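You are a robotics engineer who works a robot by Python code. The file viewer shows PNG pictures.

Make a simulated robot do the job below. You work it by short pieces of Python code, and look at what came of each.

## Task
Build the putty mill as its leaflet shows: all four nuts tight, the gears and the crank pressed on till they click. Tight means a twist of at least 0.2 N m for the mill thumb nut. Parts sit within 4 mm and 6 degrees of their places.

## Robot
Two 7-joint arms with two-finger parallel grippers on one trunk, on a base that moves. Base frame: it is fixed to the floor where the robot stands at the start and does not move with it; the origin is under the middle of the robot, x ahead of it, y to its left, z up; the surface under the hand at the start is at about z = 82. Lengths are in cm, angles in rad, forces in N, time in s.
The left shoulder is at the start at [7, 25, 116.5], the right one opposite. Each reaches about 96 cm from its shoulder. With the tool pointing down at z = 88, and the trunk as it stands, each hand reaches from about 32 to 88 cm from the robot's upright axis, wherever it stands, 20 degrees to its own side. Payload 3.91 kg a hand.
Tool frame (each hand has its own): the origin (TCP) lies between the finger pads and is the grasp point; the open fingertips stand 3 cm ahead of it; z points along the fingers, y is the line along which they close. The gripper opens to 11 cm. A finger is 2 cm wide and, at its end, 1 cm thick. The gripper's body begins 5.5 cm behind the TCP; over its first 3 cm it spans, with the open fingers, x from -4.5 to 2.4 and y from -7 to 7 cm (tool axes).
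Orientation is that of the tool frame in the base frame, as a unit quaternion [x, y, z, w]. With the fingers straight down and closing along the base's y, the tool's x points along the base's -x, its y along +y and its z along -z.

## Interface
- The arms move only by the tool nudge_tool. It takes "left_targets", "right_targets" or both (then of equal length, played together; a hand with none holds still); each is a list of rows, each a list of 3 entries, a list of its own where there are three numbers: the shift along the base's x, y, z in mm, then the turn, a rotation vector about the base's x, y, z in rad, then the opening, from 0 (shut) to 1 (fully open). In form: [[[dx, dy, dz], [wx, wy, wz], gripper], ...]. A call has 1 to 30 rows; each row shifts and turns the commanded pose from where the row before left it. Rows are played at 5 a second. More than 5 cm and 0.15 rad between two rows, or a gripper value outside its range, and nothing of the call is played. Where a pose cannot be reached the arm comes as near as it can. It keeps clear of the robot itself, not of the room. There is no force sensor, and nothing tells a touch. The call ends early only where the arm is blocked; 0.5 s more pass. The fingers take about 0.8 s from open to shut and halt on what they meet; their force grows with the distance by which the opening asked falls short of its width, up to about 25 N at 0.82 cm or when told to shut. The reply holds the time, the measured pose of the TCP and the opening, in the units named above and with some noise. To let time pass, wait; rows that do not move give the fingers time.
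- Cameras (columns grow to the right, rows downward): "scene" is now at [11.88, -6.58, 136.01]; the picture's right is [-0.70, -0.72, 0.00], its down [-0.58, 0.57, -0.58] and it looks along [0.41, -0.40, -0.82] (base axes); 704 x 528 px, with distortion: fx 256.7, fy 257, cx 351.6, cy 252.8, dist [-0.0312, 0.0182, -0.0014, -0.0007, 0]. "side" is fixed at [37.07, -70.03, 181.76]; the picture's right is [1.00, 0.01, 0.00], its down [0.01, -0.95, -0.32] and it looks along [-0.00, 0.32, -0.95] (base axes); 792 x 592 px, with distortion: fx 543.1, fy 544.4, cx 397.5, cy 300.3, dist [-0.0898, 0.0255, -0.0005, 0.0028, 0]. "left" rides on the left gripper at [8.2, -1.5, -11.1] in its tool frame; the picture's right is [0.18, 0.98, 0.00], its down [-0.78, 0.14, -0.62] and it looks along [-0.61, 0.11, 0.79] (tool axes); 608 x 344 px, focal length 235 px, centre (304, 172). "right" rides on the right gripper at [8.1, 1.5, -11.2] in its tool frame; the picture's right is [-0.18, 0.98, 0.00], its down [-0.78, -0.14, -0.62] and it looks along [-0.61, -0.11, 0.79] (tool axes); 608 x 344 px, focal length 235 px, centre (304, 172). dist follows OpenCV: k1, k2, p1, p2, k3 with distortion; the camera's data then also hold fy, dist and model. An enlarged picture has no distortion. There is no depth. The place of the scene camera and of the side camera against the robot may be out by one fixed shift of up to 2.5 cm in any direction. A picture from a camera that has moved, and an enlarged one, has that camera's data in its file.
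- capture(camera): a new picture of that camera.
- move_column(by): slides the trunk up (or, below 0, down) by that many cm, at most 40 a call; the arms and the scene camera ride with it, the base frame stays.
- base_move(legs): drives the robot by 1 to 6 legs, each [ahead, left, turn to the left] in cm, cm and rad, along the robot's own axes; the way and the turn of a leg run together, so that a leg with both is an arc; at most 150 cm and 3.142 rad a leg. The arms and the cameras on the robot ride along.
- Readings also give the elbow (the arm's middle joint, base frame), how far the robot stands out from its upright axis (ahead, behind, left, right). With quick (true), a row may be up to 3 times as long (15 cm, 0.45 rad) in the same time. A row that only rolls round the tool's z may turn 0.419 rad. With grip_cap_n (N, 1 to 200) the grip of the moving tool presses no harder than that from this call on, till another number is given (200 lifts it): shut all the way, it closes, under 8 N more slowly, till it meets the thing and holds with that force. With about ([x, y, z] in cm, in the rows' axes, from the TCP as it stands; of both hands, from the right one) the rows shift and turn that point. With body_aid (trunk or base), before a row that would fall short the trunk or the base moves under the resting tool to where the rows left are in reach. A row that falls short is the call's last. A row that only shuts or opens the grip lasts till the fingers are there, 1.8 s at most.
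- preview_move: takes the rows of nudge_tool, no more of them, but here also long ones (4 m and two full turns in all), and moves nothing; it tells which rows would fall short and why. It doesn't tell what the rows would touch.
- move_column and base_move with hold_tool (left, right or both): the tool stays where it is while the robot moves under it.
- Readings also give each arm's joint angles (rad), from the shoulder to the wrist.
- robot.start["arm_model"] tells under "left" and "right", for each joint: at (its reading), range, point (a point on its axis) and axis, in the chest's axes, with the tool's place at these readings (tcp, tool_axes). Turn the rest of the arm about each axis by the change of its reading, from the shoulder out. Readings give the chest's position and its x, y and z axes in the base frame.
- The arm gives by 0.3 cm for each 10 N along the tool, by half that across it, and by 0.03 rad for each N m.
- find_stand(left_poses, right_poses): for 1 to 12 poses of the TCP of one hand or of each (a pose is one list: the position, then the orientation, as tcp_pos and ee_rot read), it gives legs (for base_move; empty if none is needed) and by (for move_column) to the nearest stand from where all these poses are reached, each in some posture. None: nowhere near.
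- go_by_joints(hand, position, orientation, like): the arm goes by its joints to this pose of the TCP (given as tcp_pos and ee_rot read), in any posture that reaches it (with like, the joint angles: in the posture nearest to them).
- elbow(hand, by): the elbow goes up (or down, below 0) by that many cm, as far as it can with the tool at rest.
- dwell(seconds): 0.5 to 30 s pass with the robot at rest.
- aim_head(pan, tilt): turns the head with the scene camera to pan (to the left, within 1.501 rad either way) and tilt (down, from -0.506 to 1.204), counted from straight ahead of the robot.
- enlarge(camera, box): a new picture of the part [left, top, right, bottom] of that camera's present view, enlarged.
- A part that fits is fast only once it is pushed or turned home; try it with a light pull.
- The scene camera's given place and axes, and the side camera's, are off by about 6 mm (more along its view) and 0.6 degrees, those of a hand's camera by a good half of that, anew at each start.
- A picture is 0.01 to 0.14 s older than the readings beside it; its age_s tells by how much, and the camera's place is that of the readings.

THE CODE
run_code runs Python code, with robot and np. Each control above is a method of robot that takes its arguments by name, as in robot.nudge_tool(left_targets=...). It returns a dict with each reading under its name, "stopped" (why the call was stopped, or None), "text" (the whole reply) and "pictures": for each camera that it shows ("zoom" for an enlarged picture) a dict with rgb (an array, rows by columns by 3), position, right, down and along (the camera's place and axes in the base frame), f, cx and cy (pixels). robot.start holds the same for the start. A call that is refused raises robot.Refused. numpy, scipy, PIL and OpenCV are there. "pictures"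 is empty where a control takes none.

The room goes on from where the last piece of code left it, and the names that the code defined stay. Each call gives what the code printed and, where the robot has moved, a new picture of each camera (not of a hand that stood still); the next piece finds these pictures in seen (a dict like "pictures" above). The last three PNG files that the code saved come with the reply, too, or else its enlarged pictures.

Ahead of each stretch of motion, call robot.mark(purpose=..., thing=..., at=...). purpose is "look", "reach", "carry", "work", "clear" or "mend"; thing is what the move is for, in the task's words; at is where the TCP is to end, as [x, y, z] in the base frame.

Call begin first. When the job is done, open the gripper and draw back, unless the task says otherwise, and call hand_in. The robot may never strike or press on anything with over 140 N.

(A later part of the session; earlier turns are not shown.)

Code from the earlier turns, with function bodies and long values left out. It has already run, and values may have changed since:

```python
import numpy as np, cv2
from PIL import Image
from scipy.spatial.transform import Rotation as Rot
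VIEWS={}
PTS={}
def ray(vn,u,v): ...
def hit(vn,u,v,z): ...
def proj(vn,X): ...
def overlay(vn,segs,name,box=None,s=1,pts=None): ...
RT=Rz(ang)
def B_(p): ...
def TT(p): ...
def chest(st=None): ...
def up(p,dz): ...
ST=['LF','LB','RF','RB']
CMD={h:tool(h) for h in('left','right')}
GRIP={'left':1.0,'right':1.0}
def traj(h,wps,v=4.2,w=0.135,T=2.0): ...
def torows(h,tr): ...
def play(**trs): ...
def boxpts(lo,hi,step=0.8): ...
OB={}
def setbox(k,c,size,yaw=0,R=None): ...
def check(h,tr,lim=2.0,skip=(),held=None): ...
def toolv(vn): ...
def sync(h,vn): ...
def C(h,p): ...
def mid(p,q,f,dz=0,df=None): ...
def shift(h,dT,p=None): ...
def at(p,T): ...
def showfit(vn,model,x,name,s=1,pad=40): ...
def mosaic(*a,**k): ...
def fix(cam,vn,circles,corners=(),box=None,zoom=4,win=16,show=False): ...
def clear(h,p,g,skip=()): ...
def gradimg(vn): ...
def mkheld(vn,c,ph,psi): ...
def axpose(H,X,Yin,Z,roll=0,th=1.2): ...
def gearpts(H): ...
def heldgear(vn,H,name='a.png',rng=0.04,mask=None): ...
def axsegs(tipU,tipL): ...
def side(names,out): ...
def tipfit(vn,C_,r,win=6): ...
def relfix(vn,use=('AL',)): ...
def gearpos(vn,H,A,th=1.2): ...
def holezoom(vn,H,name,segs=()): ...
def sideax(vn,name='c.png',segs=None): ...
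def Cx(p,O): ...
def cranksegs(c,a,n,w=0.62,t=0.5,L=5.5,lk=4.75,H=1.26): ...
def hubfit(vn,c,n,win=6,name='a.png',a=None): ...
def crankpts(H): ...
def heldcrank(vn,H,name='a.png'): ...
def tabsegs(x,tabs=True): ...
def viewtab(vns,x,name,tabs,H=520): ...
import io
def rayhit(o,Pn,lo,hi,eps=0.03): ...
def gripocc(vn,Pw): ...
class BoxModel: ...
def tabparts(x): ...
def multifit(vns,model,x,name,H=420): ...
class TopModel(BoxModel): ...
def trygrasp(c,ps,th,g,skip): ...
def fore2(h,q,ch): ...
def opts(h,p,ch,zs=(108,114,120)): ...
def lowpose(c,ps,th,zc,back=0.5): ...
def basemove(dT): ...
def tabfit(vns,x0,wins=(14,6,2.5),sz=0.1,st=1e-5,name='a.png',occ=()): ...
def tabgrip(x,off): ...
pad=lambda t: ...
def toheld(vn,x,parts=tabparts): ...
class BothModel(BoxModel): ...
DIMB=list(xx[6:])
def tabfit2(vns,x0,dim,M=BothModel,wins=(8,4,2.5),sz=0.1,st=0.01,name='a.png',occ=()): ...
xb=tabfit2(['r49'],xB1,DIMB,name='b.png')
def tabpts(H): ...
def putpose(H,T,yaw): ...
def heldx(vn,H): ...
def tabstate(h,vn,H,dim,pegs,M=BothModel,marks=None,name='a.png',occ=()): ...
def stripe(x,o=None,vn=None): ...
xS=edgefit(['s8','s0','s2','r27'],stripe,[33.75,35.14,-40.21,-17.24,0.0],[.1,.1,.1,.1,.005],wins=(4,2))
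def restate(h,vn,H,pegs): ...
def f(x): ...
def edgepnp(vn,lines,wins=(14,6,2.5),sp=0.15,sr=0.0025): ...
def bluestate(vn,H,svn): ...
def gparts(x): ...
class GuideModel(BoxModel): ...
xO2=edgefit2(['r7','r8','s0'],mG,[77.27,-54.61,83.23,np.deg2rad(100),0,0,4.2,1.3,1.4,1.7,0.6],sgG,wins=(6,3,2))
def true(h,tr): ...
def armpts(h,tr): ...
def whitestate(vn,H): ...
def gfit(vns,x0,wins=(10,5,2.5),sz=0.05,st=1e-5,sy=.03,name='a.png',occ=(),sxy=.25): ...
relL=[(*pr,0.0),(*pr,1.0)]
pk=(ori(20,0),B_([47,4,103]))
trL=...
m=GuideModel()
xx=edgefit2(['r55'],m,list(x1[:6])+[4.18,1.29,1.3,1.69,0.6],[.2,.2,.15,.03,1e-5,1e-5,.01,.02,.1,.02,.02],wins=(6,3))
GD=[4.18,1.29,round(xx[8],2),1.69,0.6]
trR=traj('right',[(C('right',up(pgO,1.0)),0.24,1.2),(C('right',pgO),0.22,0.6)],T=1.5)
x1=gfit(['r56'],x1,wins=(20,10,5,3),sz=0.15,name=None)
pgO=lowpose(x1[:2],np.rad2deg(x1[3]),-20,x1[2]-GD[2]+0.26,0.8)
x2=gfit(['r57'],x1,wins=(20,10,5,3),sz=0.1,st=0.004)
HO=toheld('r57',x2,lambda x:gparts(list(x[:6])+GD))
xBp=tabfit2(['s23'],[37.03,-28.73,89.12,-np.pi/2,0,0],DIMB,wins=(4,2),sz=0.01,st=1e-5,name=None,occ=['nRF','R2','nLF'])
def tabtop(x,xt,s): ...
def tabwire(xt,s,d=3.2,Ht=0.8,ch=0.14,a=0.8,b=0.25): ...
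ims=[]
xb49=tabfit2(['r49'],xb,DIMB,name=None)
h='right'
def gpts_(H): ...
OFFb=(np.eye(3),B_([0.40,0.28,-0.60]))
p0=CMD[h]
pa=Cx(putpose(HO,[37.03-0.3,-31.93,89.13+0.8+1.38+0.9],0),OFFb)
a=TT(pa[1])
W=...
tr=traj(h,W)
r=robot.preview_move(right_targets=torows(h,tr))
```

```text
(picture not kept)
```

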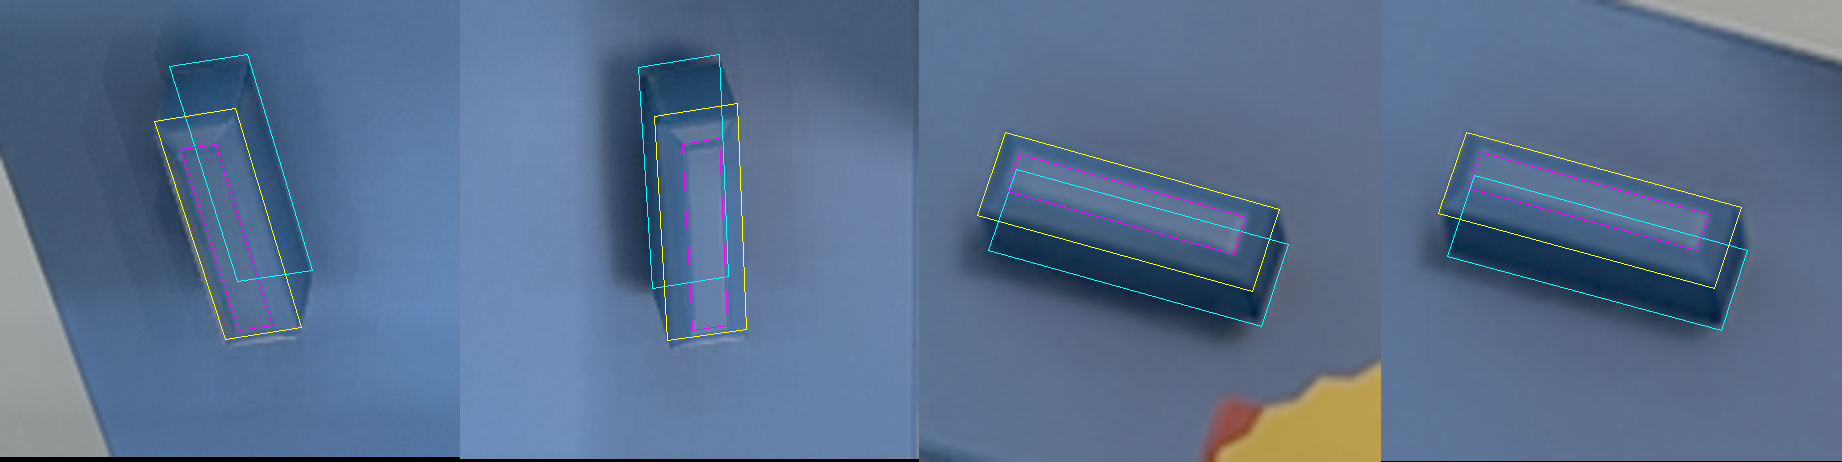

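```python
Rb,tb,_=tabparts(list(xBp[:6])+DIMB); TABR=TT(tb+Rb@[3.2,0,0]); TABL=TT(tb+Rb@[-3.2,0,0]); print(TABR,TABL); yawG=np.rad2deg(xBp[3])+90
pa=Cx(putpose(HO,[TABR[0]-0.1,TABR[1],89.12+0.9+1.38+0.8],yawG),OFFb); a=TT(pa[1]); print(np.round(a,2))
W=[(shift(h,[-0.6,-0.8,3]),0,2.0),(at(mid(p0,pa,0.03),[65,-62.5,93]),0),(at(mid(p0,pa,0.3),[53,-58,98.5]),0),(at(mid(p0,pa,0.65),[45,-44,101.5]),0),(at(mid(p0,pa,0.95),[38.5,-32,101]),0),(at(pa,a+[-0.2,0.8,3.0]),0,2.6),(pa,0,1.2)]
tr=traj(h,W); check(h,[(R_,t_-OFFb[1],g) for R_,t_,g in tr],lim=2.5,held=gpts_(HO)); r=robot.preview_move(right_targets=torows(h,tr)); print(r['text'])
```

```text
[ 37.071 -31.94   89.121] [ 37.088 -25.54   89.121]
[ 36.44 -31.64  93.69]
right 21 rows; near: {('fing', 'table'): (0.77, 0), ('held', 'table'): (0.42, 0), ('held', 'RF'): (2.1, 20), ('held', 'nRF'): (1.4, 18), ('fing', 'nRF'): (1.42, 18), ('held', 'rolG'): (1.48, 20), ('held', 'R2'): (1.3, 20), ('fing', 'R2'): (1.12, 20), ('fing', 'Y2'): (1.16, 20), ('fing', 'tabR'): (1.26, 20), ('held', 'Y2'): (1.3, 20), ('held', 'tabR'): (0.92, 20), ('fing', 'RF'): (2.39, 20), ('fing', 'BTplate'): (1.99, 20), ('held', 'BTplate'): (1.66, 20), ('held', 'BTpost'): (2.0, 20), ('fing', 'BTpost'): (2.33, 20), ('held', 'rolS'): (2.29, 20)} | joint margin 0.13 (4, 13) end q [ 1.04  0.48 -1.55  2.33  0.73 -1.82  1.81]
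every row is in reach
at 437 s; pictures: scene, side
```

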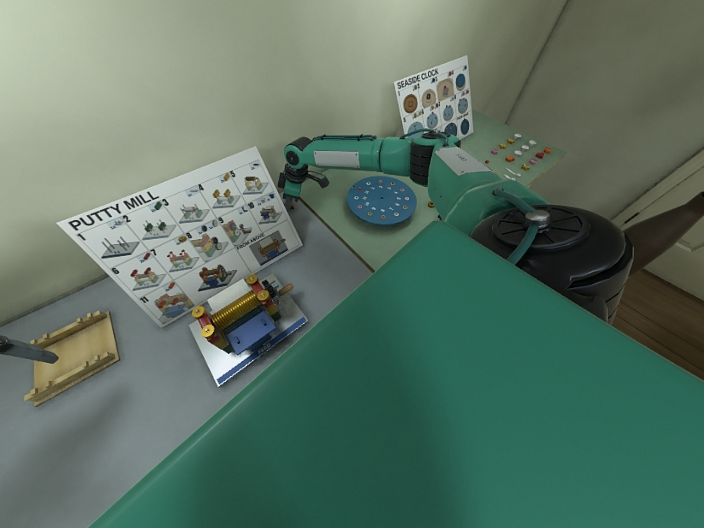

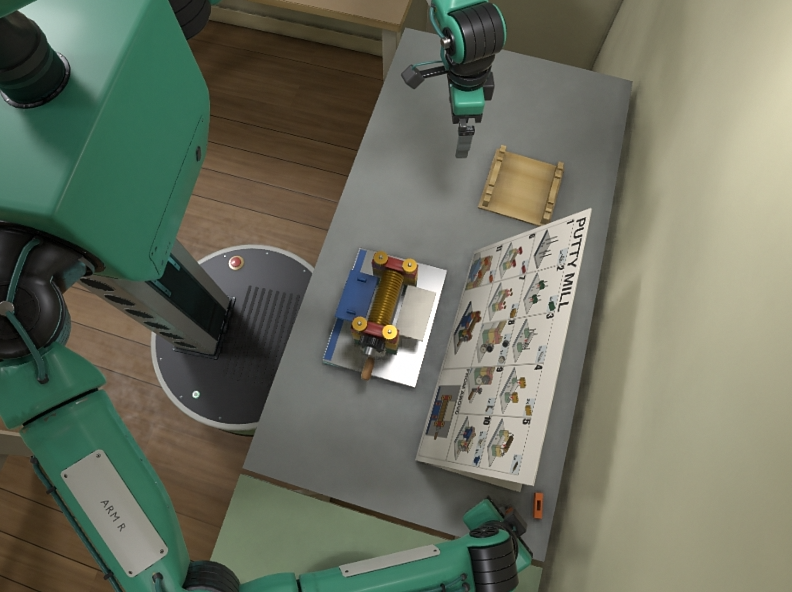

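```python
robot.mark(purpose='carry',thing='orange guide',at=[float(x) for x in putpose(HO,[TABR[0],TABR[1],90.5],yawG)[1]])
play(right=tr)
gp=lambda x:gparts(list(x[:6])+GD)
def platelines(vn):
    return BothModel(tabparts,occ=['nRF','nLF','R1','R2'])(list(xBp[:6])+DIMB,ray(vn,0,0)[0],vn)
def guidestate(vn,svn,H,TAB,show=True):
    mosaic('right',[60,0,560,230],4,vn); edgepnp(vn,stripe(xS)+platelines(vn),wins=(16,7,3))
    x=gfit([vn],heldx(vn,H),wins=(4,2.5),sz=0.03,st=0.003,sy=0.01,name=None,sxy=0.1); H2=toheld(vn,x,gp)
    fix('side',svn,ST,['Sb','Sd'],box=[320,230,480,420],zoom=6,win=4)
    rep=lambda nm,x:print(nm,'slot bottom - tab top mm',np.round((TT(gp(x)[1]-gp(x)[0][:,2]*1.38)-TAB-[0,0,0.9])*10,2),'yaw err %.2f'%(np.rad2deg(x[3])-yawG),'tilt',np.round(x[4:6]*1000,1))
    rep('hand',x); print('true-cmd',np.round(TT(toolv(vn)[1]-CMD['right'][1])*10,2))
    if show:
        m=GuideModel(); ims=[]
        for v in(vn,svn):
            S=[(l,'magenta') for l in m(list(x[:6])+GD,ray(v,0,0)[0],v)]+tabwire(xBp,1 if TAB[1]<-28.7 else -1,Ht=0.9); U=proj(v,np.vstack([q_ for q_,_ in S])); c=(U.max(0)+U.min(0))/2; m_=np.abs(U-c).max()*1.35
            b=io.BytesIO(); b.name='x.png'; sv=VIEWS[v]['rgb']; VIEWS[v]['rgb']=(255*(sv/255.)**0.65).astype(np.uint8); overlay(v,S,b,box=(c[0]-m_,c[1]-m_,c[0]+m_,c[1]+m_),s=420/m_); VIEWS[v]['rgb']=sv; ims.append(b)
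        side(ims,'a.png')
    return H2,x,TT(gp(x)[1]-gp(x)[0][:,2]*1.38)-TAB-[0,0,0.9]
H2,x,e=guidestate('r58','s24',HO,TABR); showfit('r58',lambda x,o,v:stripe(xS)+platelines('r58'),None,'b.png',s=0.9)
```

```text
t 441.5 right tcpT [ 36.05 -31.93  94.28] err mm [-3.87 -2.86  5.89] mrad [-0.6 -2.5  0.8] w 1.18 q [ 1.15  0.48 -1.65  2.34  0.77 -1.76  1.9 ] chest z 125.69
edges 221 inl 0.79 med 0.26
r58 VD [-0.15 -1.22 -1.34] [ 0.7  4.9 -0.3]
edges 94 inl 0.89 med 0.37
['r58'] [ 36.975 -31.893  92.182] yaw -0.11 tilt [-1.3  3.2]
r58 held c [-0.127 -0.025  2.271] up in tool mrad [-349.9   -0.5] long axis [-0.937 -0.006  0.35 ]
s24 pnp 12 pts, median err 0.21 [] [ 0.2 -0.3 -0.1] [0.3 0.3 0.1]
    ['L04', 'L08', 'L12', 'L13', 'L16', 'L17', 'LF', 'LB', 'RF', 'RB', 'Sb', 'Sd']
hand slot bottom - tab top mm [-1.01  0.46  7.81] yaw err 0.04 tilt [-1.3  3.2]
true-cmd [-3.72 -2.28  5.77]
at 442 s; pictures: scene, right, side, t.png, a.png, b.png
```

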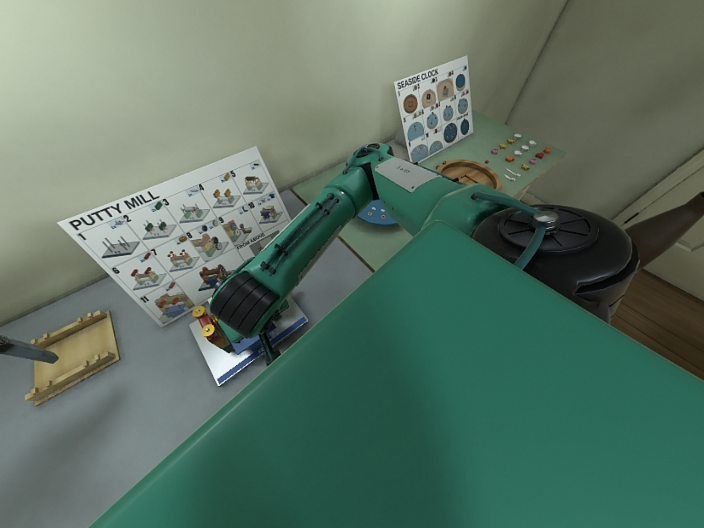

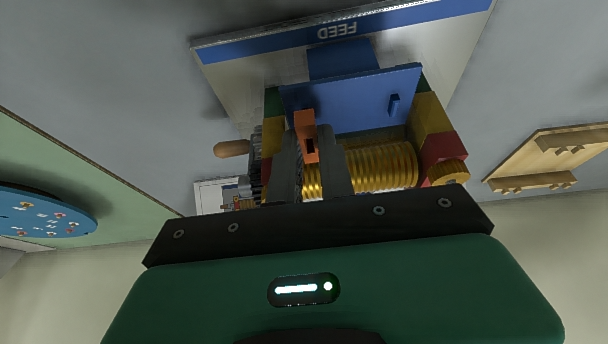

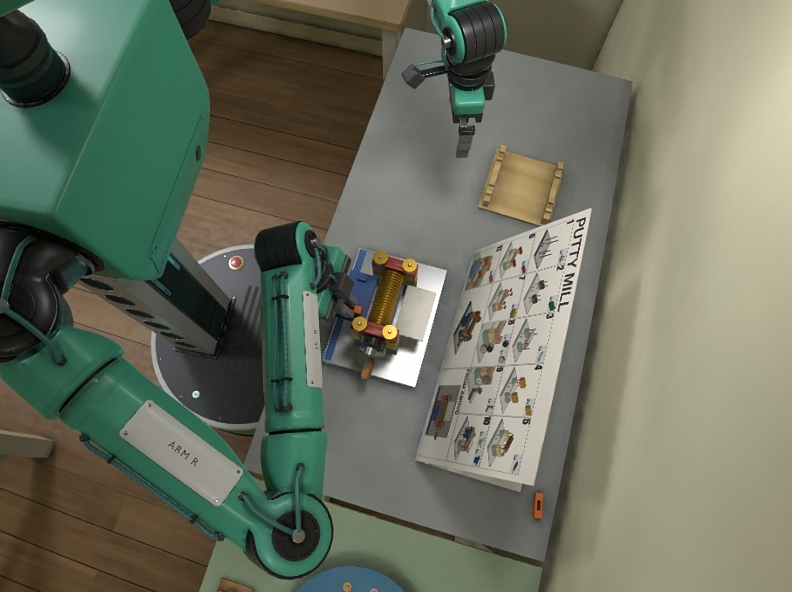

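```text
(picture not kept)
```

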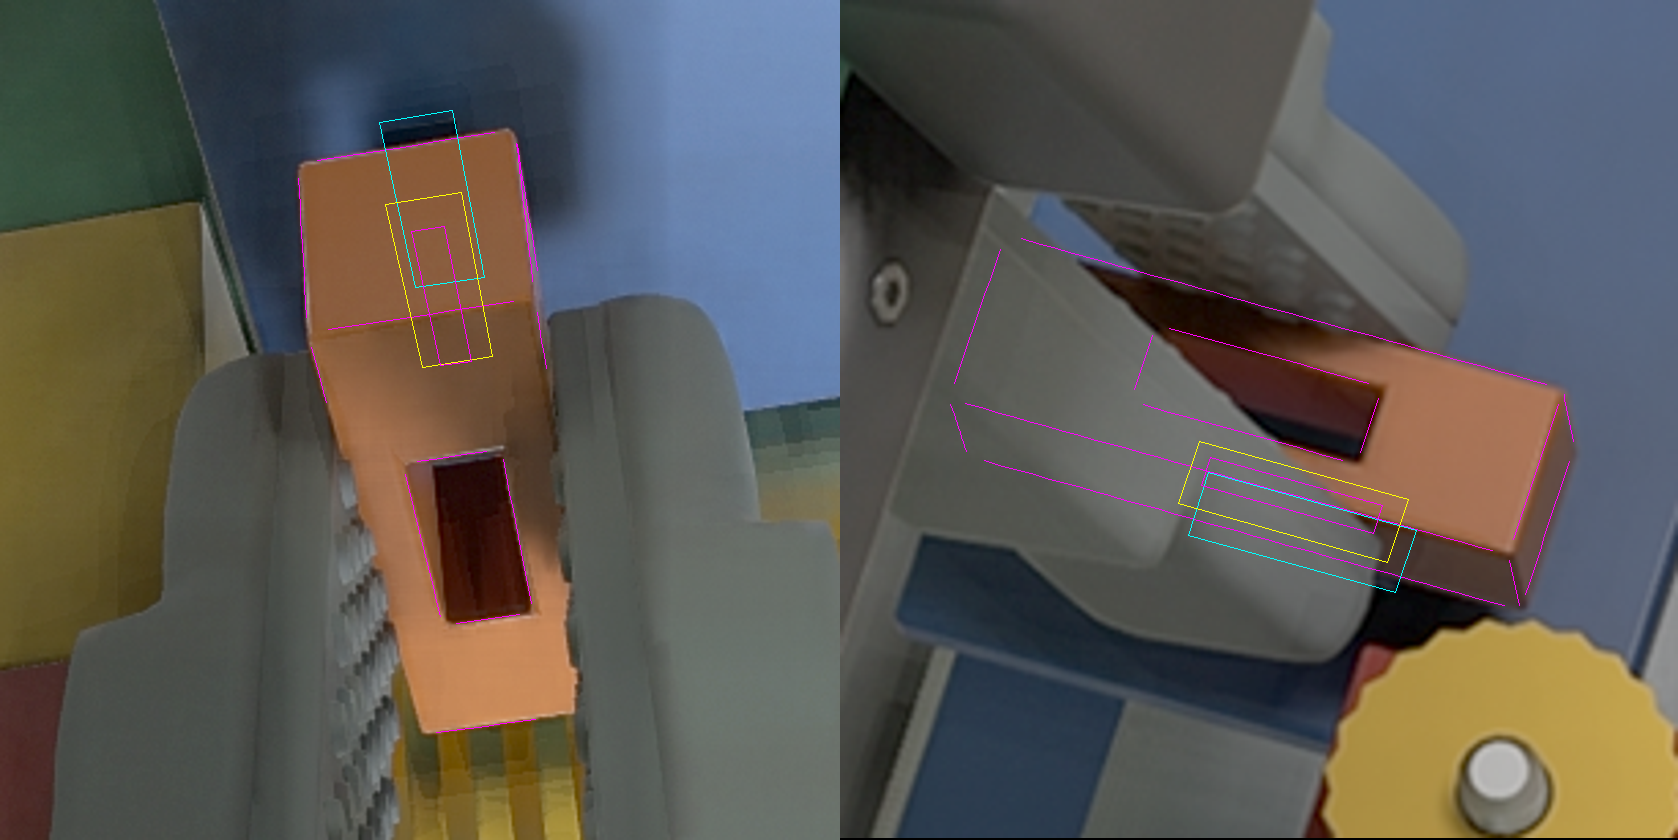

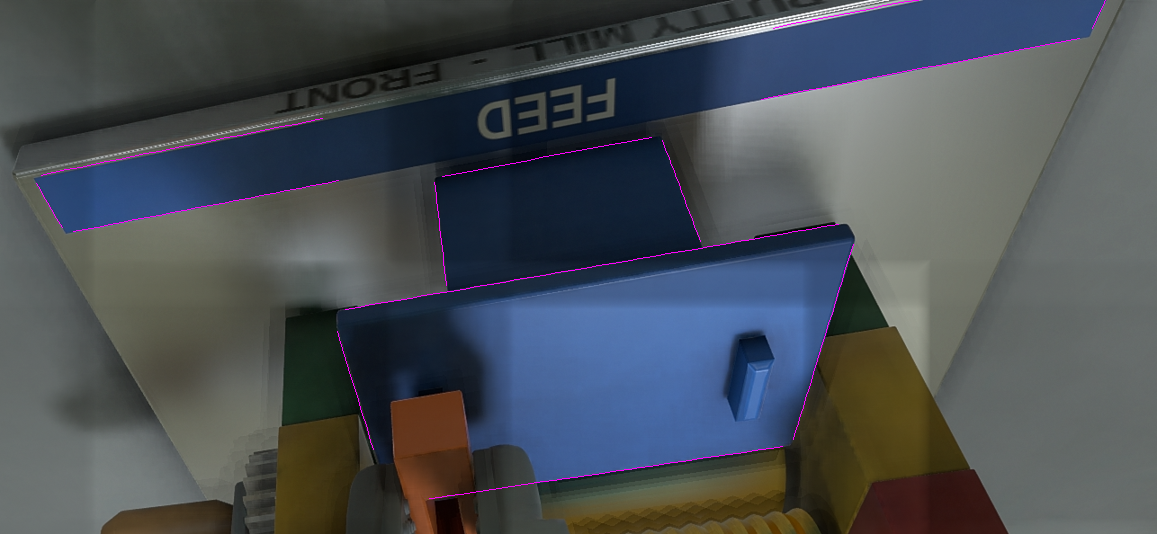

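```python
def seatguide(H,e,TAB,names):
    cor=np.array([-e[0],-e[1],0]); h='right'
    play(right=traj(h,[(shift(h,cor+[0,0,-e[2]+0.3]),0,0.35),(shift(h,cor+[0,0,-e[2]-0.42]),0,0.25)],T=1.5))
    H2,x,e2=guidestate(names[0],names[1],H,TAB)
    if e2[2]<-0.33 and np.abs(H2['c']-H['c']).max()<0.06 and np.abs(e2[:2]).max()<0.12:
        play(right=traj(h,[(shift(h,[-e2[0]*0.6,-e2[1]*0.6,-(0.9+e2[2]+0.17)]),0,0.25)],T=1.5))
        H2,x,e2=guidestate(names[2],names[3],H,TAB)
    else: print('CHECK')
    return H2,x,e2
HO=H2; H2,x,e=seatguide(HO,e+[0.015,0,0],TABR,['r59','s25','r60','s26'])
```

```text
t 443.0 right tcpT [ 36.29 -32.13  93.26] err mm [-2.32 -4.45  7.71] mrad [-0.6 -2.5  0.8] w 1.18 q [ 1.14  0.48 -1.66  2.32  0.74 -1.74  1.89] chest z 125.69
edges 232 inl 0.66 med 0.45
r59 VD [-1.41  1.87 -0.19] [-0.5  5.6 -0.6]
edges 97 inl 0.85 med 0.40
['r59'] [ 37.06  -31.954  91.014] yaw -0.10 tilt [-2.6  4.5]
r59 held c [-0.121 -0.021  2.261] up in tool mrad [-351.    -0.7] long axis [-0.936 -0.005  0.351]
s25 pnp 12 pts, median err 0.21 [] [ 0.2 -0.3 -0.1] [0.3 0.3 0.1]
    ['L04', 'L08', 'L12', 'L13', 'L16', 'L17', 'LF', 'LB', 'RF', 'RB', 'Sb', 'Sd']
hand slot bottom - tab top mm [-0.17 -0.17 -3.86] yaw err 0.05 tilt [-2.6  4.5]
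true-cmd [-3.62 -2.43  6.04]
t 443.9 right tcpT [ 36.34 -32.12  92.77] err mm [-1.94 -4.42  9.64] mrad [-0.3 -4.4  0.9] w 1.18 q [ 1.13  0.49 -1.67  2.32  0.73 -1.73  1.88] chest z 125.71
edges 233 inl 0.62 med 0.63
r60 VD [-0.12  1.38 -0.81] [-2.2  4.8 -1.7]
edges 97 inl 0.86 med 0.39
['r60'] [ 37.066 -31.972  90.601] yaw -0.07 tilt [0.2 2.4]
r60 held c [-0.122 -0.025  2.264] up in tool mrad [-350.9   -0.7] long axis [-0.936 -0.005  0.351]
s26 pnp 12 pts, median err 0.21 [] [ 0.3 -0.3 -0.1] [0.3 0.3 0.1]
    ['L04', 'L08', 'L12', 'L13', 'L16', 'L17', 'LF', 'LB', 'RF', 'RB', 'Sb', 'Sd']
hand slot bottom - tab top mm [-0.08 -0.31 -7.99] yaw err 0.09 tilt [0.2 2.4]
true-cmd [-3.73 -2.74  8.75]
at 444 s; pictures: scene, right, side, t.png, a.png
```

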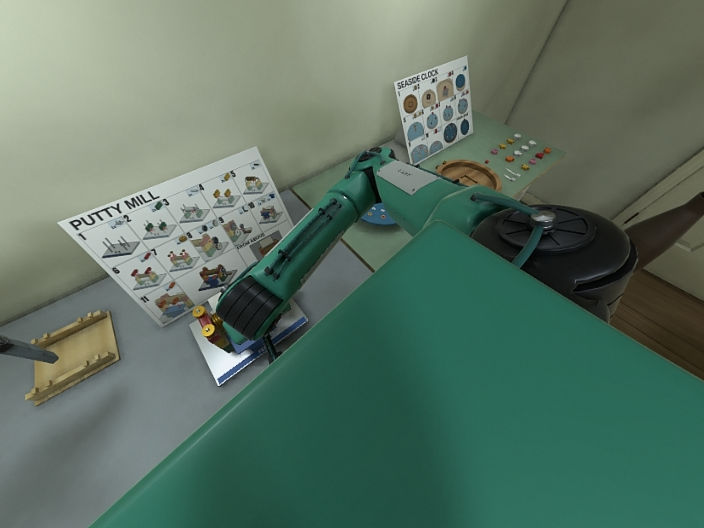

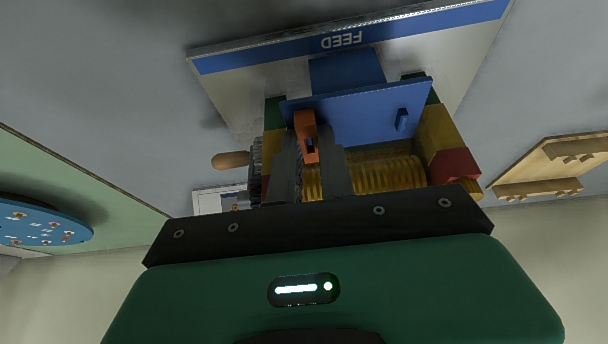

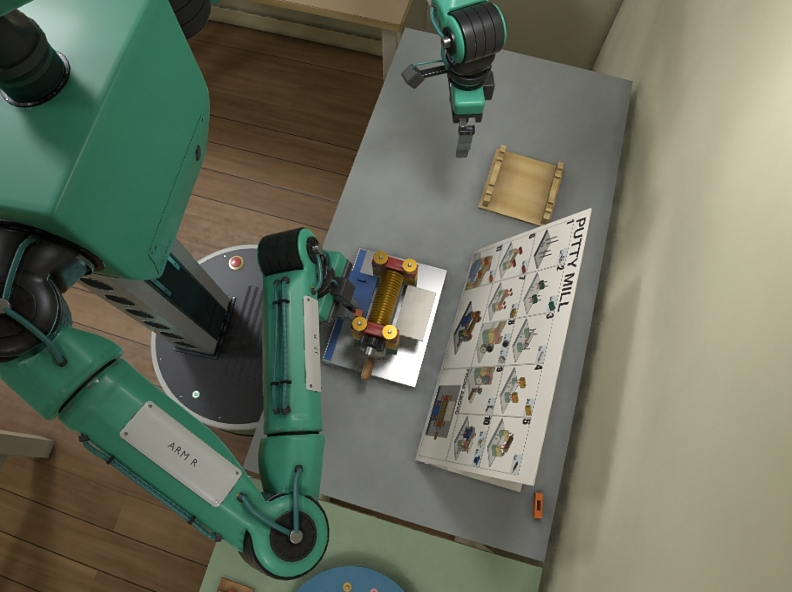

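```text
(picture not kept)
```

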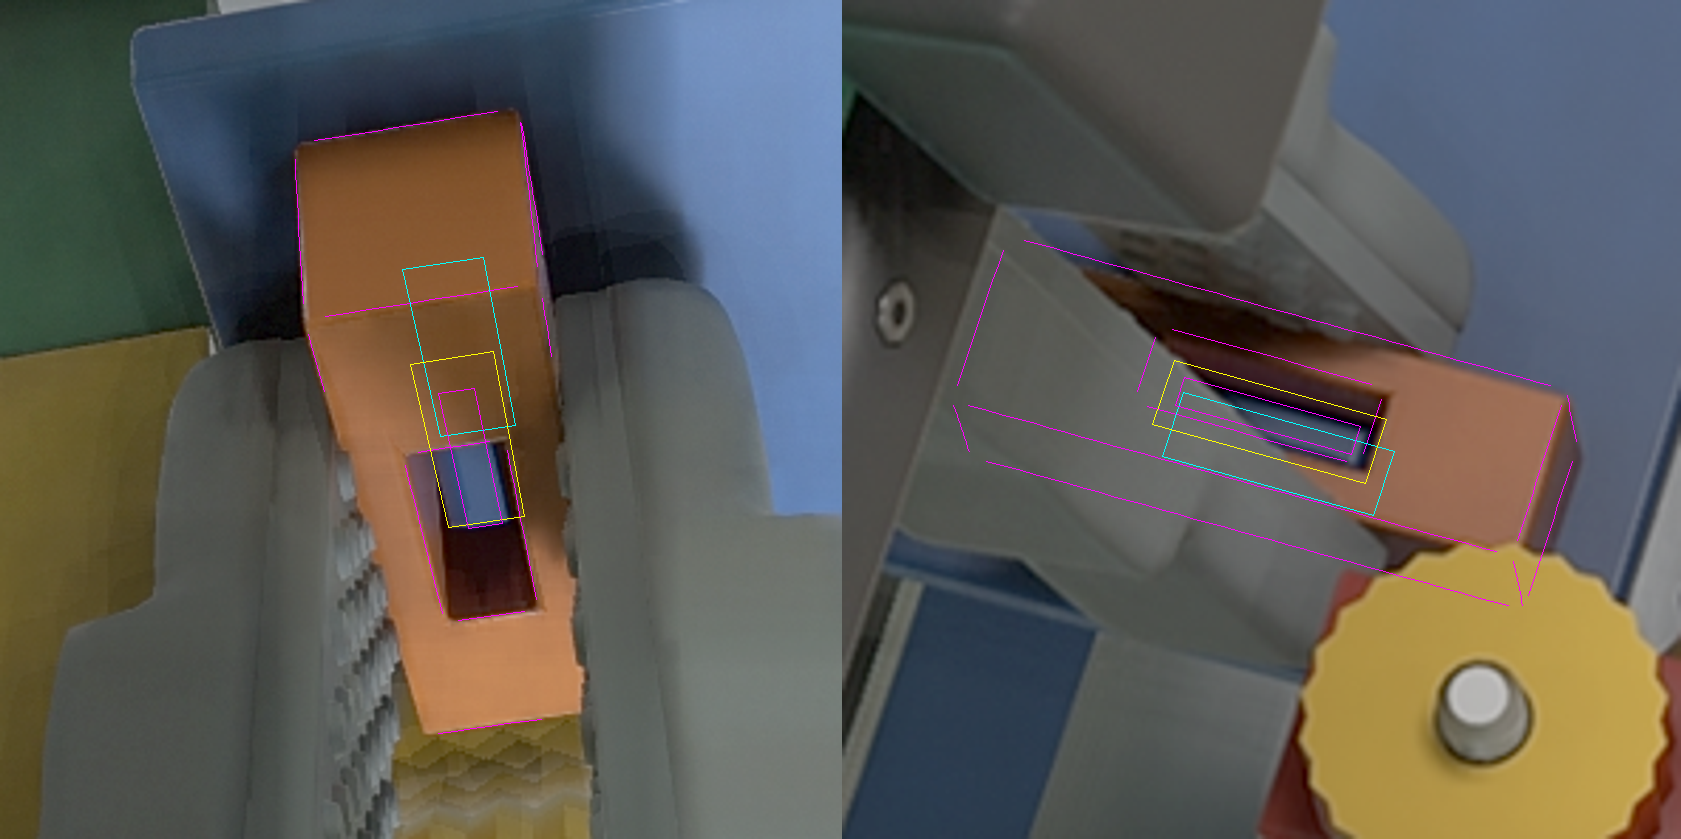

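```python
setbox('gd1',[37.08,-31.95,89.82],[4.2,1.3,1.4]); OB.pop('tabR',None)
fix('side','s27',ST,['Sb','Sd'],box=[200,0,720,592],zoom=2.5,win=4); V=VIEWS['s27']; print(V['rgb'].shape)
def linem(x,o,vn):
    ys=np.r_[np.linspace(-62,-12,40),np.linspace(-2,30,30)]; return [np.c_[x[0]+x[1]*(ys+58),ys,np.full(len(ys),81.85)]@RT.T]
xe=edgefit2(['s27'],linem,[80.55,0.009],[.5,.01],wins=(10,4,2)); print('back edge X at Y=-58, slope',xe)
def linef(x,o,vn):
    ys=np.linspace(-12,30,50); return [np.c_[x[0]+x[1]*(ys+58),ys,np.full(len(ys),81.85)]@RT.T]
print('front edge',edgefit2(['s27'],linef,[25.7,0.009],[.5,.01],wins=(10,4,2)))
im=Image.fromarray((255*(V['rgb']/255.)**0.6).astype(np.uint8)); im.crop((0,0,im.width,330)).save('a.png')
V=mosaic('scene',[440,0,704,300],4,'h10'); Image.fromarray((255*(V['rgb']/255.)**0.6).astype(np.uint8)).save('b.png')
V=VIEWS['h9']; Image.fromarray((255*(V['rgb']/255.)**0.6).astype(np.uint8)).crop((950,150,1392,600)).resize((1326,1350),Image.BICUBIC).save('c.png')
```

```text
s27 pnp 23 pts, median err 0.09 [] [ 0. -0. -0.] [-0.1 -0.1 -0. ]
    ['L00', 'L01', 'L02', 'L03', 'L05', 'L06', 'L07', 'L08', 'L09', 'L10', 'L11', 'L12', 'L13', 'L14', 'L15', 'L16', 'L17', 'L18', 'L19', 'L20', 'L21', 'L22', 'L23']
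(1469, 1301, 3)
edges 70 inl 1.00 med 0.01
back edge X at Y=-58, slope [80.56   0.006]
edges 50 inl 0.98 med 0.02
front edge [25.734  0.006]
at 444 s; pictures: t.png, b.png, c.png
```

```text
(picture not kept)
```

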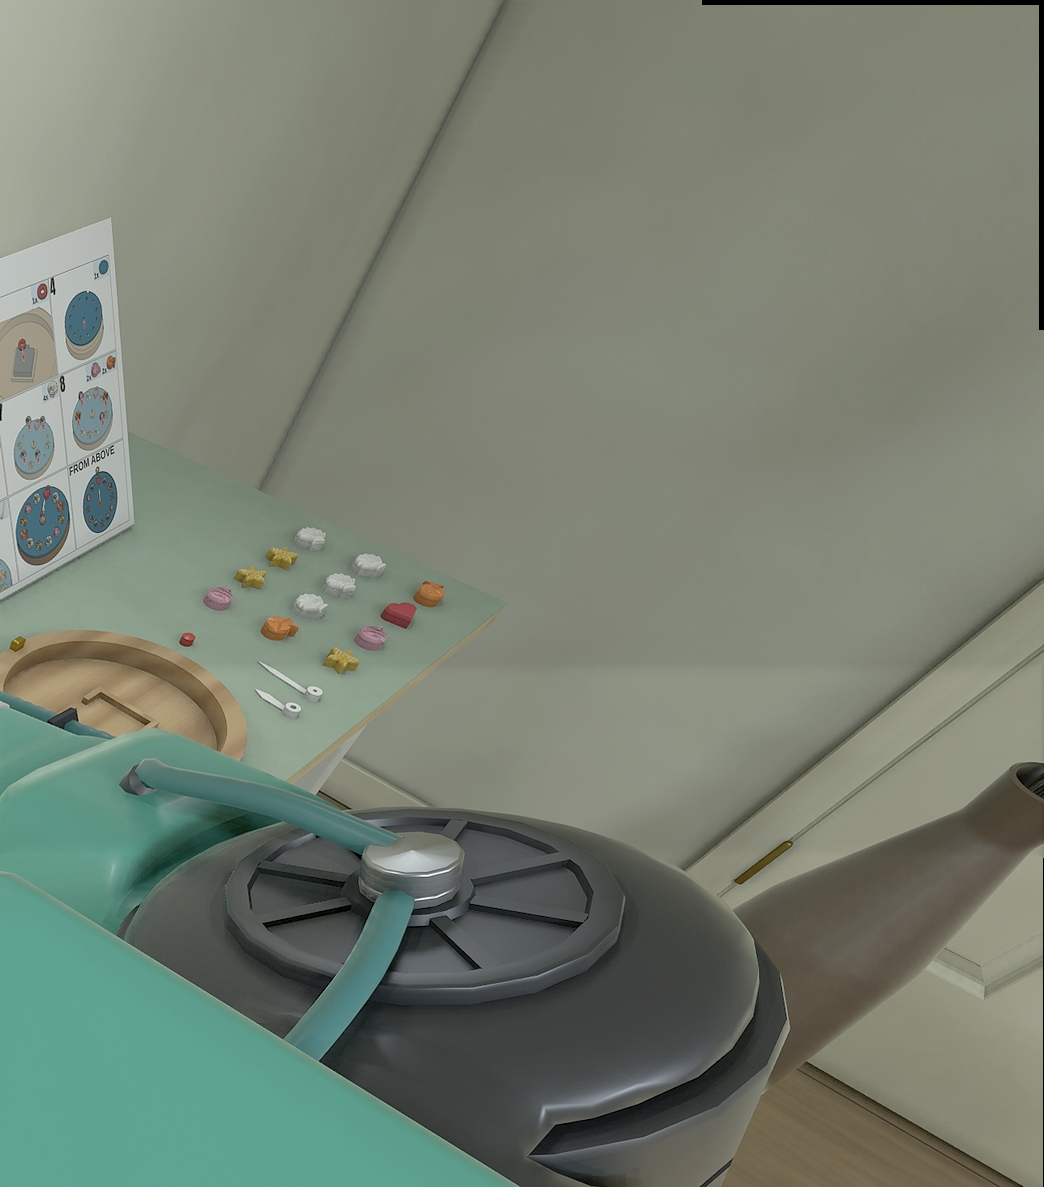

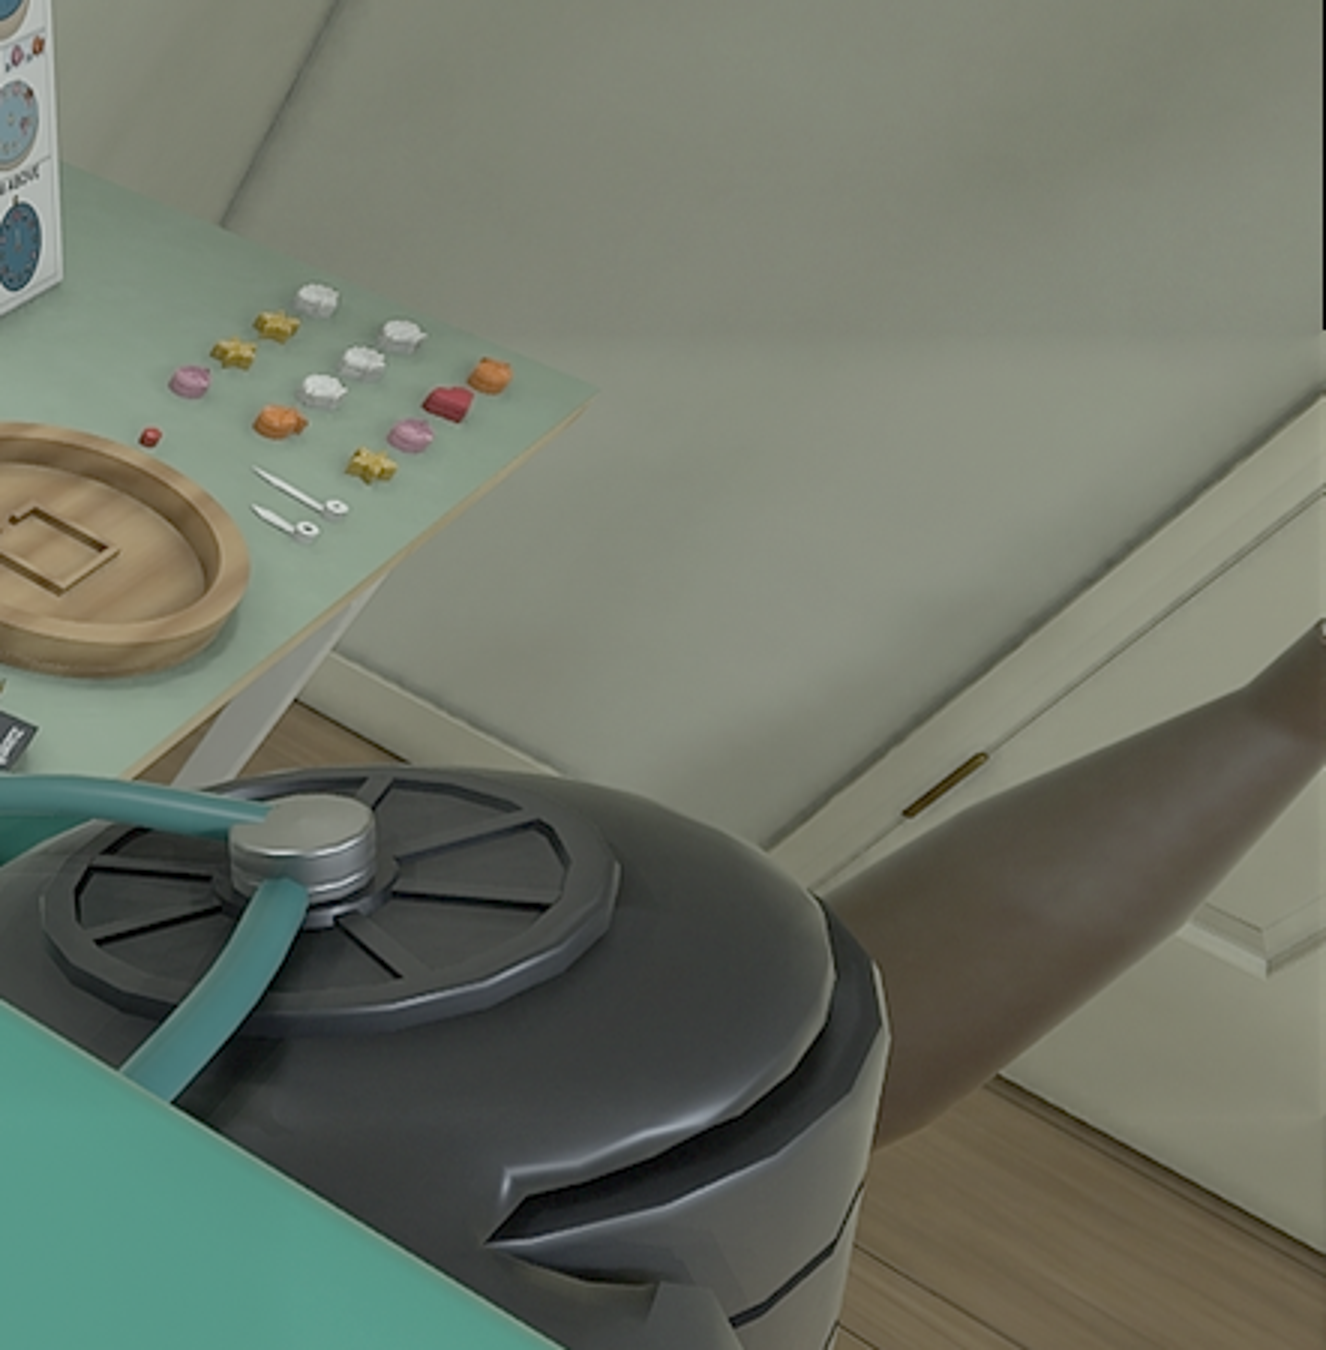

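```python
fl=np.array([TT(hit('h9',*uv,0)) for uv in((950+300/3,150+700/3),(950+405/3,150+762/3))]); print(np.round(fl,1))
Yr=fl[:,1].mean()-0.006*(82-fl[:,0].mean())-1.5
o=TT(ray('h9',0,0)[0]); ds=[TT(ray('h9',*uv)[1]) for uv in((950+222/3,150+226/3),(950+338/3,150))]; Xr=[o[0]+d[0]/d[1]*(Yr-o[1]) for d in ds]; print('right corner',Yr,np.round(Xr,1))
o=TT(ray('h10',0,0)[0]); ds=[TT(ray('h10',*uv)[1]) for uv in((260,488),(504,2))]; print(np.round([o[0]+d[0]/d[1]*(Yr-o[1]) for d in ds],1), np.round(TT(hit('h10',322,793,0)),1))
o=TT(ray('s27',0,0)[0]); V=VIEWS['s27']; im=Image.fromarray((255*(V['rgb']/255.)**0.6).astype(np.uint8)); im.crop((300,0,1300,300)).resize((1900,570),Image.BICUBIC).save('a.png')
```

```text
[[  38.6 -242.9    0. ]
 [  22.9 -242.2    0. ]]
right corner -244.3921358807272 [80.5 80.8]
[80.9 81. ] [  39.7 -242.5    0. ]
at 444 s; pictures: a.png
```

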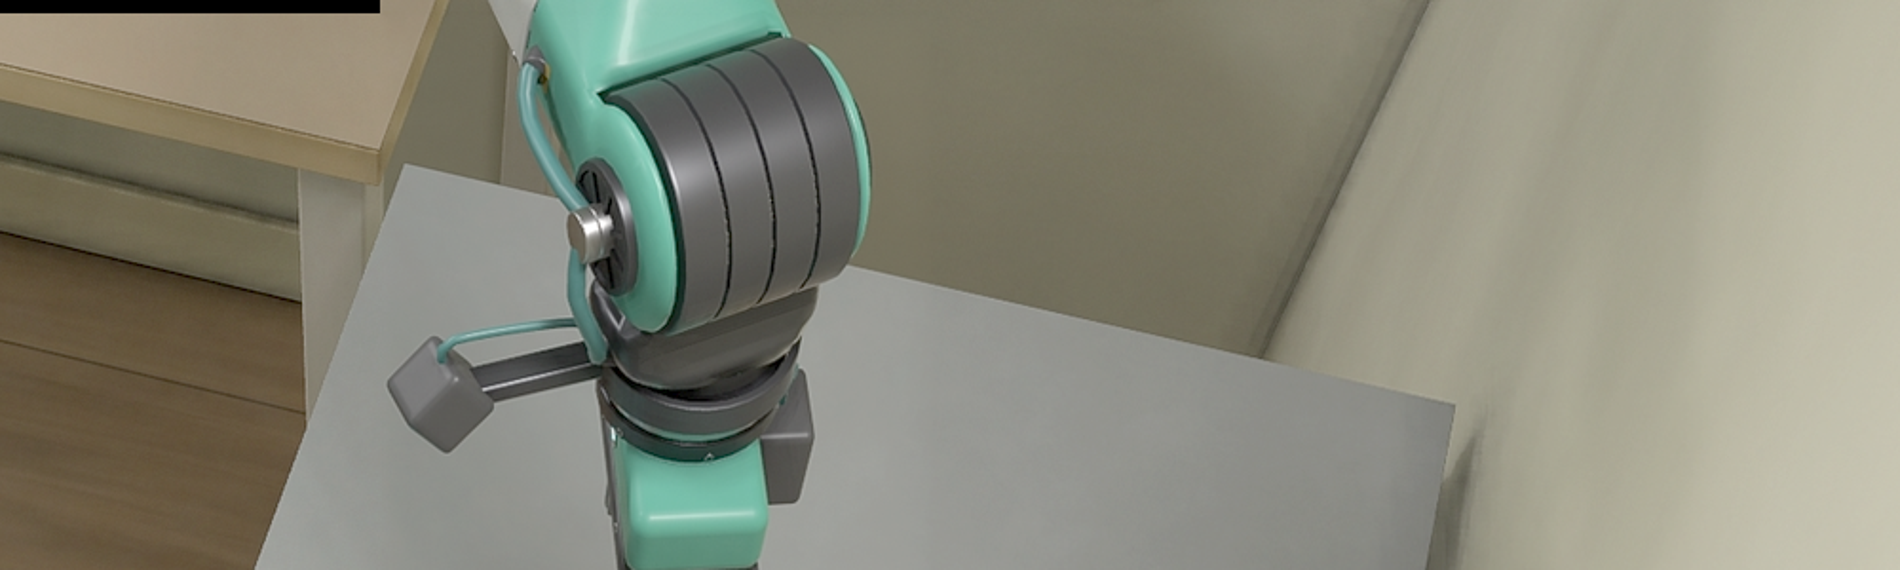

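```python
setbox('wall',[87.0,-30,110],[10,300,100]); setbox('leafbase',[64.75,-32.2,82.05],[19.0,42.0,0.4],yaw=-0.7); setbox('O2',[77.35,-54.56,82.55],[4.2,1.3,1.4],yaw=99.3)
h='right'; sync(h,'r59'); OFFo=(Rot.from_rotvec(B_([-0.002,0.001,0.0])).as_matrix(),B_([0.45,0.25,-0.76]))
pg2=lowpose([74.35,-54.56],90,-20,82.15,0.7); print(np.round(TT(pg2[1]),2),clear(h,pg2,0.8,['table']),opts(h,pg2,chest(),(110,118)))
pa=Cx(up(pg2,3.0),OFFo); a=TT(pa[1])
pr=shift(h,[0,0,0.25]); rel=[(*pr,0.0),(*pr,0.2)]
sv=(CMD[h],GRIP[h]); CMD[h]=pr; GRIP[h]=0.2; p0=pr
W=[(shift(h,[-0.3,0.15,3.0]),0.2,1.8),(at(mid(p0,pa,0.04),[37.8,-31.5,100.5]),0.25),(at(mid(p0,pa,0.35),[45,-44,101.5]),0.5),(at(mid(p0,pa,0.7),[54,-60,98.5]),0.8),(at(mid(p0,pa,0.97),[66,-63,93.5]),0.8),(at(pa,a+[-1.2,-2.0,1.8]),0.8,3),(pa,0.8,1.6)]
tr=traj(h,W); CMD[h],GRIP[h]=sv; check(h,[(R_,t_-OFFo[1],g) for R_,t_,g in tr],lim=3); r=robot.preview_move(right_targets=torows(h,rel+tr)); print(r['text'])
```

```text
offset cmd-true mm [  3.73   2.53 -12.87] mrad [ 3.3 -2.4  2.8]
[ 74.35 -55.35  85.31] {('body', 'wall'): 1.05, ('fing', 'wall'): 1.75, ('fing', 'leafbase'): 0.6, ('fing', 'O2'): 0.56} [([1.1, 0.6, -1.2, 0.8, 1.5, -1.3, -1.3], 110, 0.7, ('wall', 2.1)), ([1.4, 0.6, -1.9, 0.8, 2.1, -1.1, -1.4], 118, 0.68, ('wall', 2.1))]
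right 22 rows; near: {('fing', 'RF'): (1.54, 2), ('fing', 'Y2'): (0.43, 0), ('fing', 'rolG'): (2.52, 0), ('fing', 'R2'): (0.6, 1), ('fing', 'nRF'): (0.37, 2), ('fing', 'BTplate'): (0.99, 0), ('fing', 'BTpost'): (1.33, 0), ('fing', 'gd1'): (0.4, 0), ('body', 'wall'): (1.04, 21), ('fing', 'wall'): (1.74, 21), ('fing', 'O2'): (1.99, 21), ('fore', 'wall'): (2.14, 21)} | joint margin 0.12 (4, 5) end q [ 1.25  0.63 -1.48  0.89  1.78 -1.22 -1.32]
every row is in reach
at 444 s; pictures: scene, side
```

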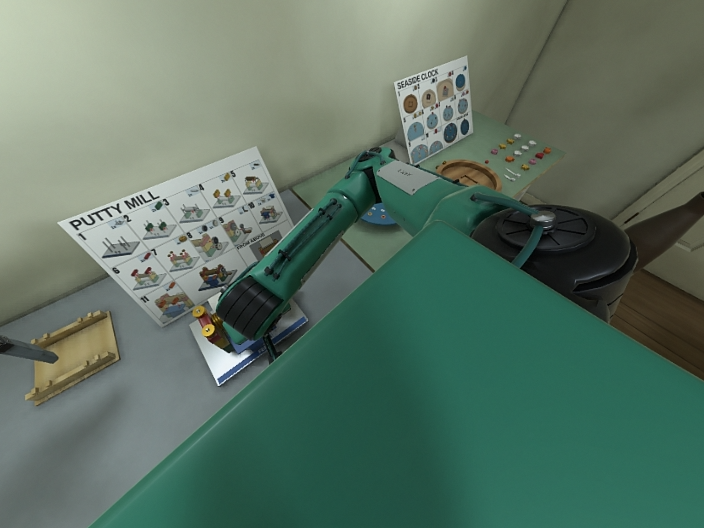

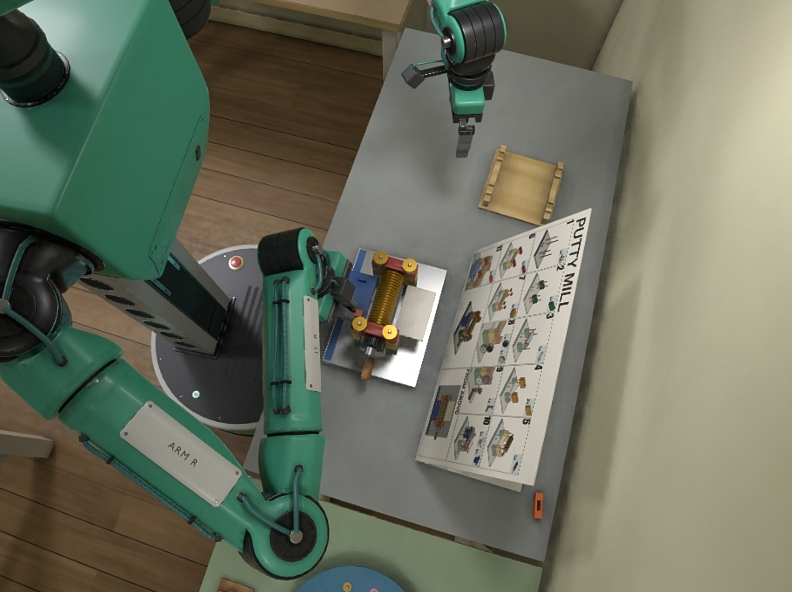

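```python
pg2=lowpose([74.1,-54.6],90,-20,82.15,0.7); pa=Cx(up(pg2,3.0),OFFo); a=TT(pa[1])
sv=(CMD[h],GRIP[h]); CMD[h]=pr; GRIP[h]=0.2; p0=pr
W=[(shift(h,[-0.7,0.25,3.0]),0.2,1.8),(at(mid(p0,pa,0.02),[36.9,-30.8,100.0]),0.22),(at(mid(p0,pa,0.12),[40,-34,101.8]),0.3),(at(mid(p0,pa,0.35),[45,-44,101.5]),0.5),(at(mid(p0,pa,0.7),[54,-60,98.5]),0.8),(at(mid(p0,pa,0.97),[66,-63,93.5]),0.845),(at(pa,a+[-1.2,-2.0,1.8]),0.845,3),(pa,0.845,1.4)]
tr=traj(h,W); CMD[h],GRIP[h]=sv; check(h,[(R_,t_-OFFo[1],g) for R_,t_,g in tr],lim=3); txt=robot.preview_move(right_targets=torows(h,rel+tr))['text']; print(txt)
if 'every row' in txt:
    robot.mark(purpose='clear',thing='orange guide',at=[float(x) for x in pr[1]]); play(right=rel)
    robot.mark(purpose='reach',thing='second orange guide',at=[float(x) for x in pg2[1]]); play(right=tr)
    mosaic('right',[120,20,480,230],5,'r61'); sync(h,'r61'); x3=gfit(['r61'],xO2,wins=(20,10,5,3),sz=0.15); print(np.round(TT(toolv('r61')[1]),2))
    V=VIEWS['r61']; U=proj('r61',PTS['stR']); overlay('r61',[],'b.png',pts={'sheet':PTS['stR']})
```

```text
right 22 rows; near: {('fing', 'RF'): (1.87, 0), ('fing', 'Y2'): (0.49, 0), ('fing', 'rolG'): (2.58, 0), ('fing', 'R2'): (0.77, 0), ('fing', 'nRF'): (0.86, 2), ('fing', 'BTplate'): (0.99, 0), ('fing', 'BTpost'): (1.33, 0), ('fing', 'gd1'): (0.38, 0), ('body', 'wall'): (1.29, 21), ('fing', 'wall'): (1.75, 21), ('fing', 'O2'): (1.99, 21), ('fore', 'wall'): (2.39, 21)} | joint margin 0.12 (4, 5) end q [ 1.24  0.64 -1.47  0.9   1.77 -1.22 -1.31]
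every row is in reach
t 444.9 right tcpT [ 36.28 -32.13  92.66] err mm [-2.52 -4.58  6.04] mrad [-0.6 -2.5  0.8] w 2.23 q [ 1.13  0.49 -1.67  2.31  0.73 -1.73  1.88] chest z 125.69
t 449.8 right tcpT [ 74.23 -55.68  88.19] err mm [-3.21 -5.39  6.39] mrad [ 2.9 -2.8 -4.9] w 9.22 q [ 1.25  0.65 -1.48  0.93  1.78 -1.21 -1.3 ] chest z 125.75
offset cmd-true mm [ 5.09  4.05 -6.7 ] mrad [-4.1  5.4  7.3]
edges 193 inl 0.88 med 0.27
['r61'] [ 77.302 -54.408  83.298] yaw 99.10 tilt [-0.  0.]
[ 74.04 -55.54  88.22]
at 450 s; pictures: scene, right, side, t.png, a.png, b.png
```

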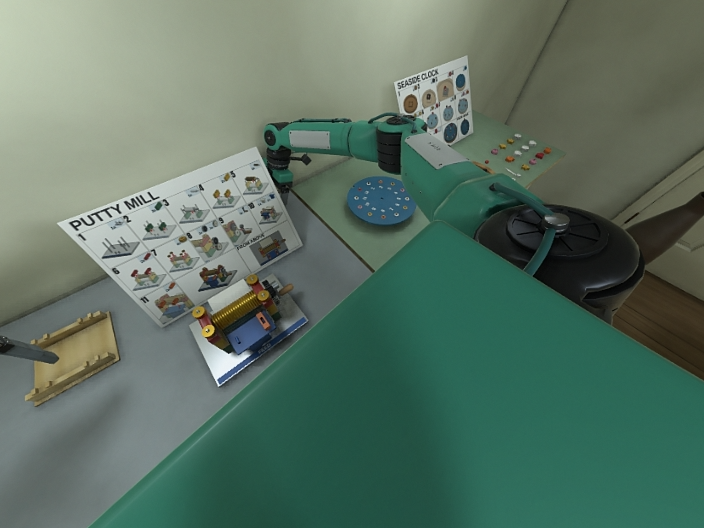

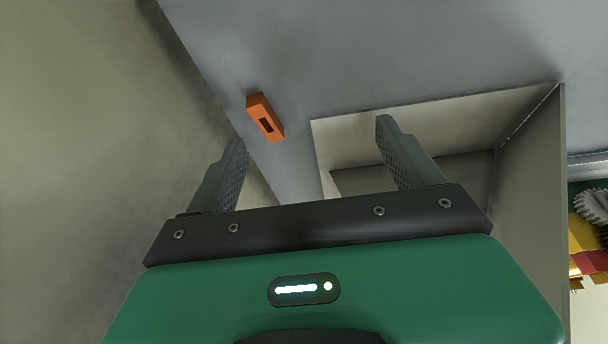

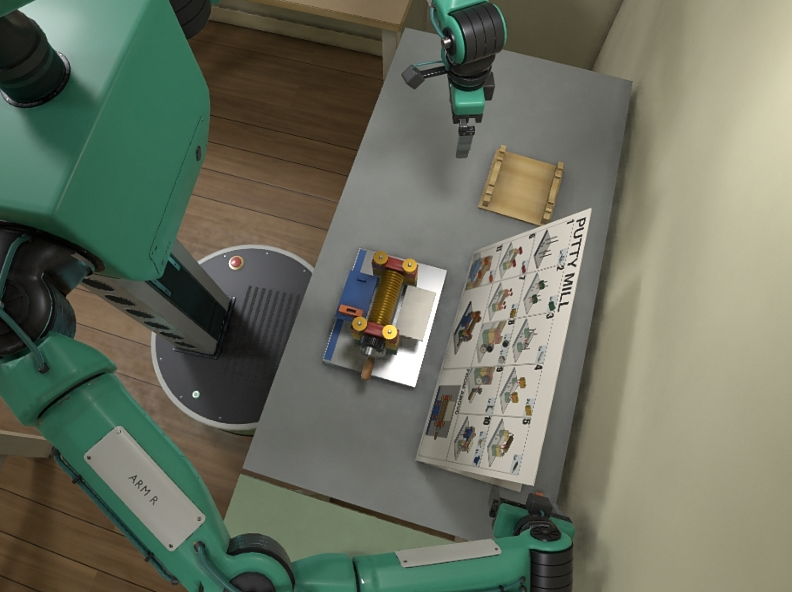

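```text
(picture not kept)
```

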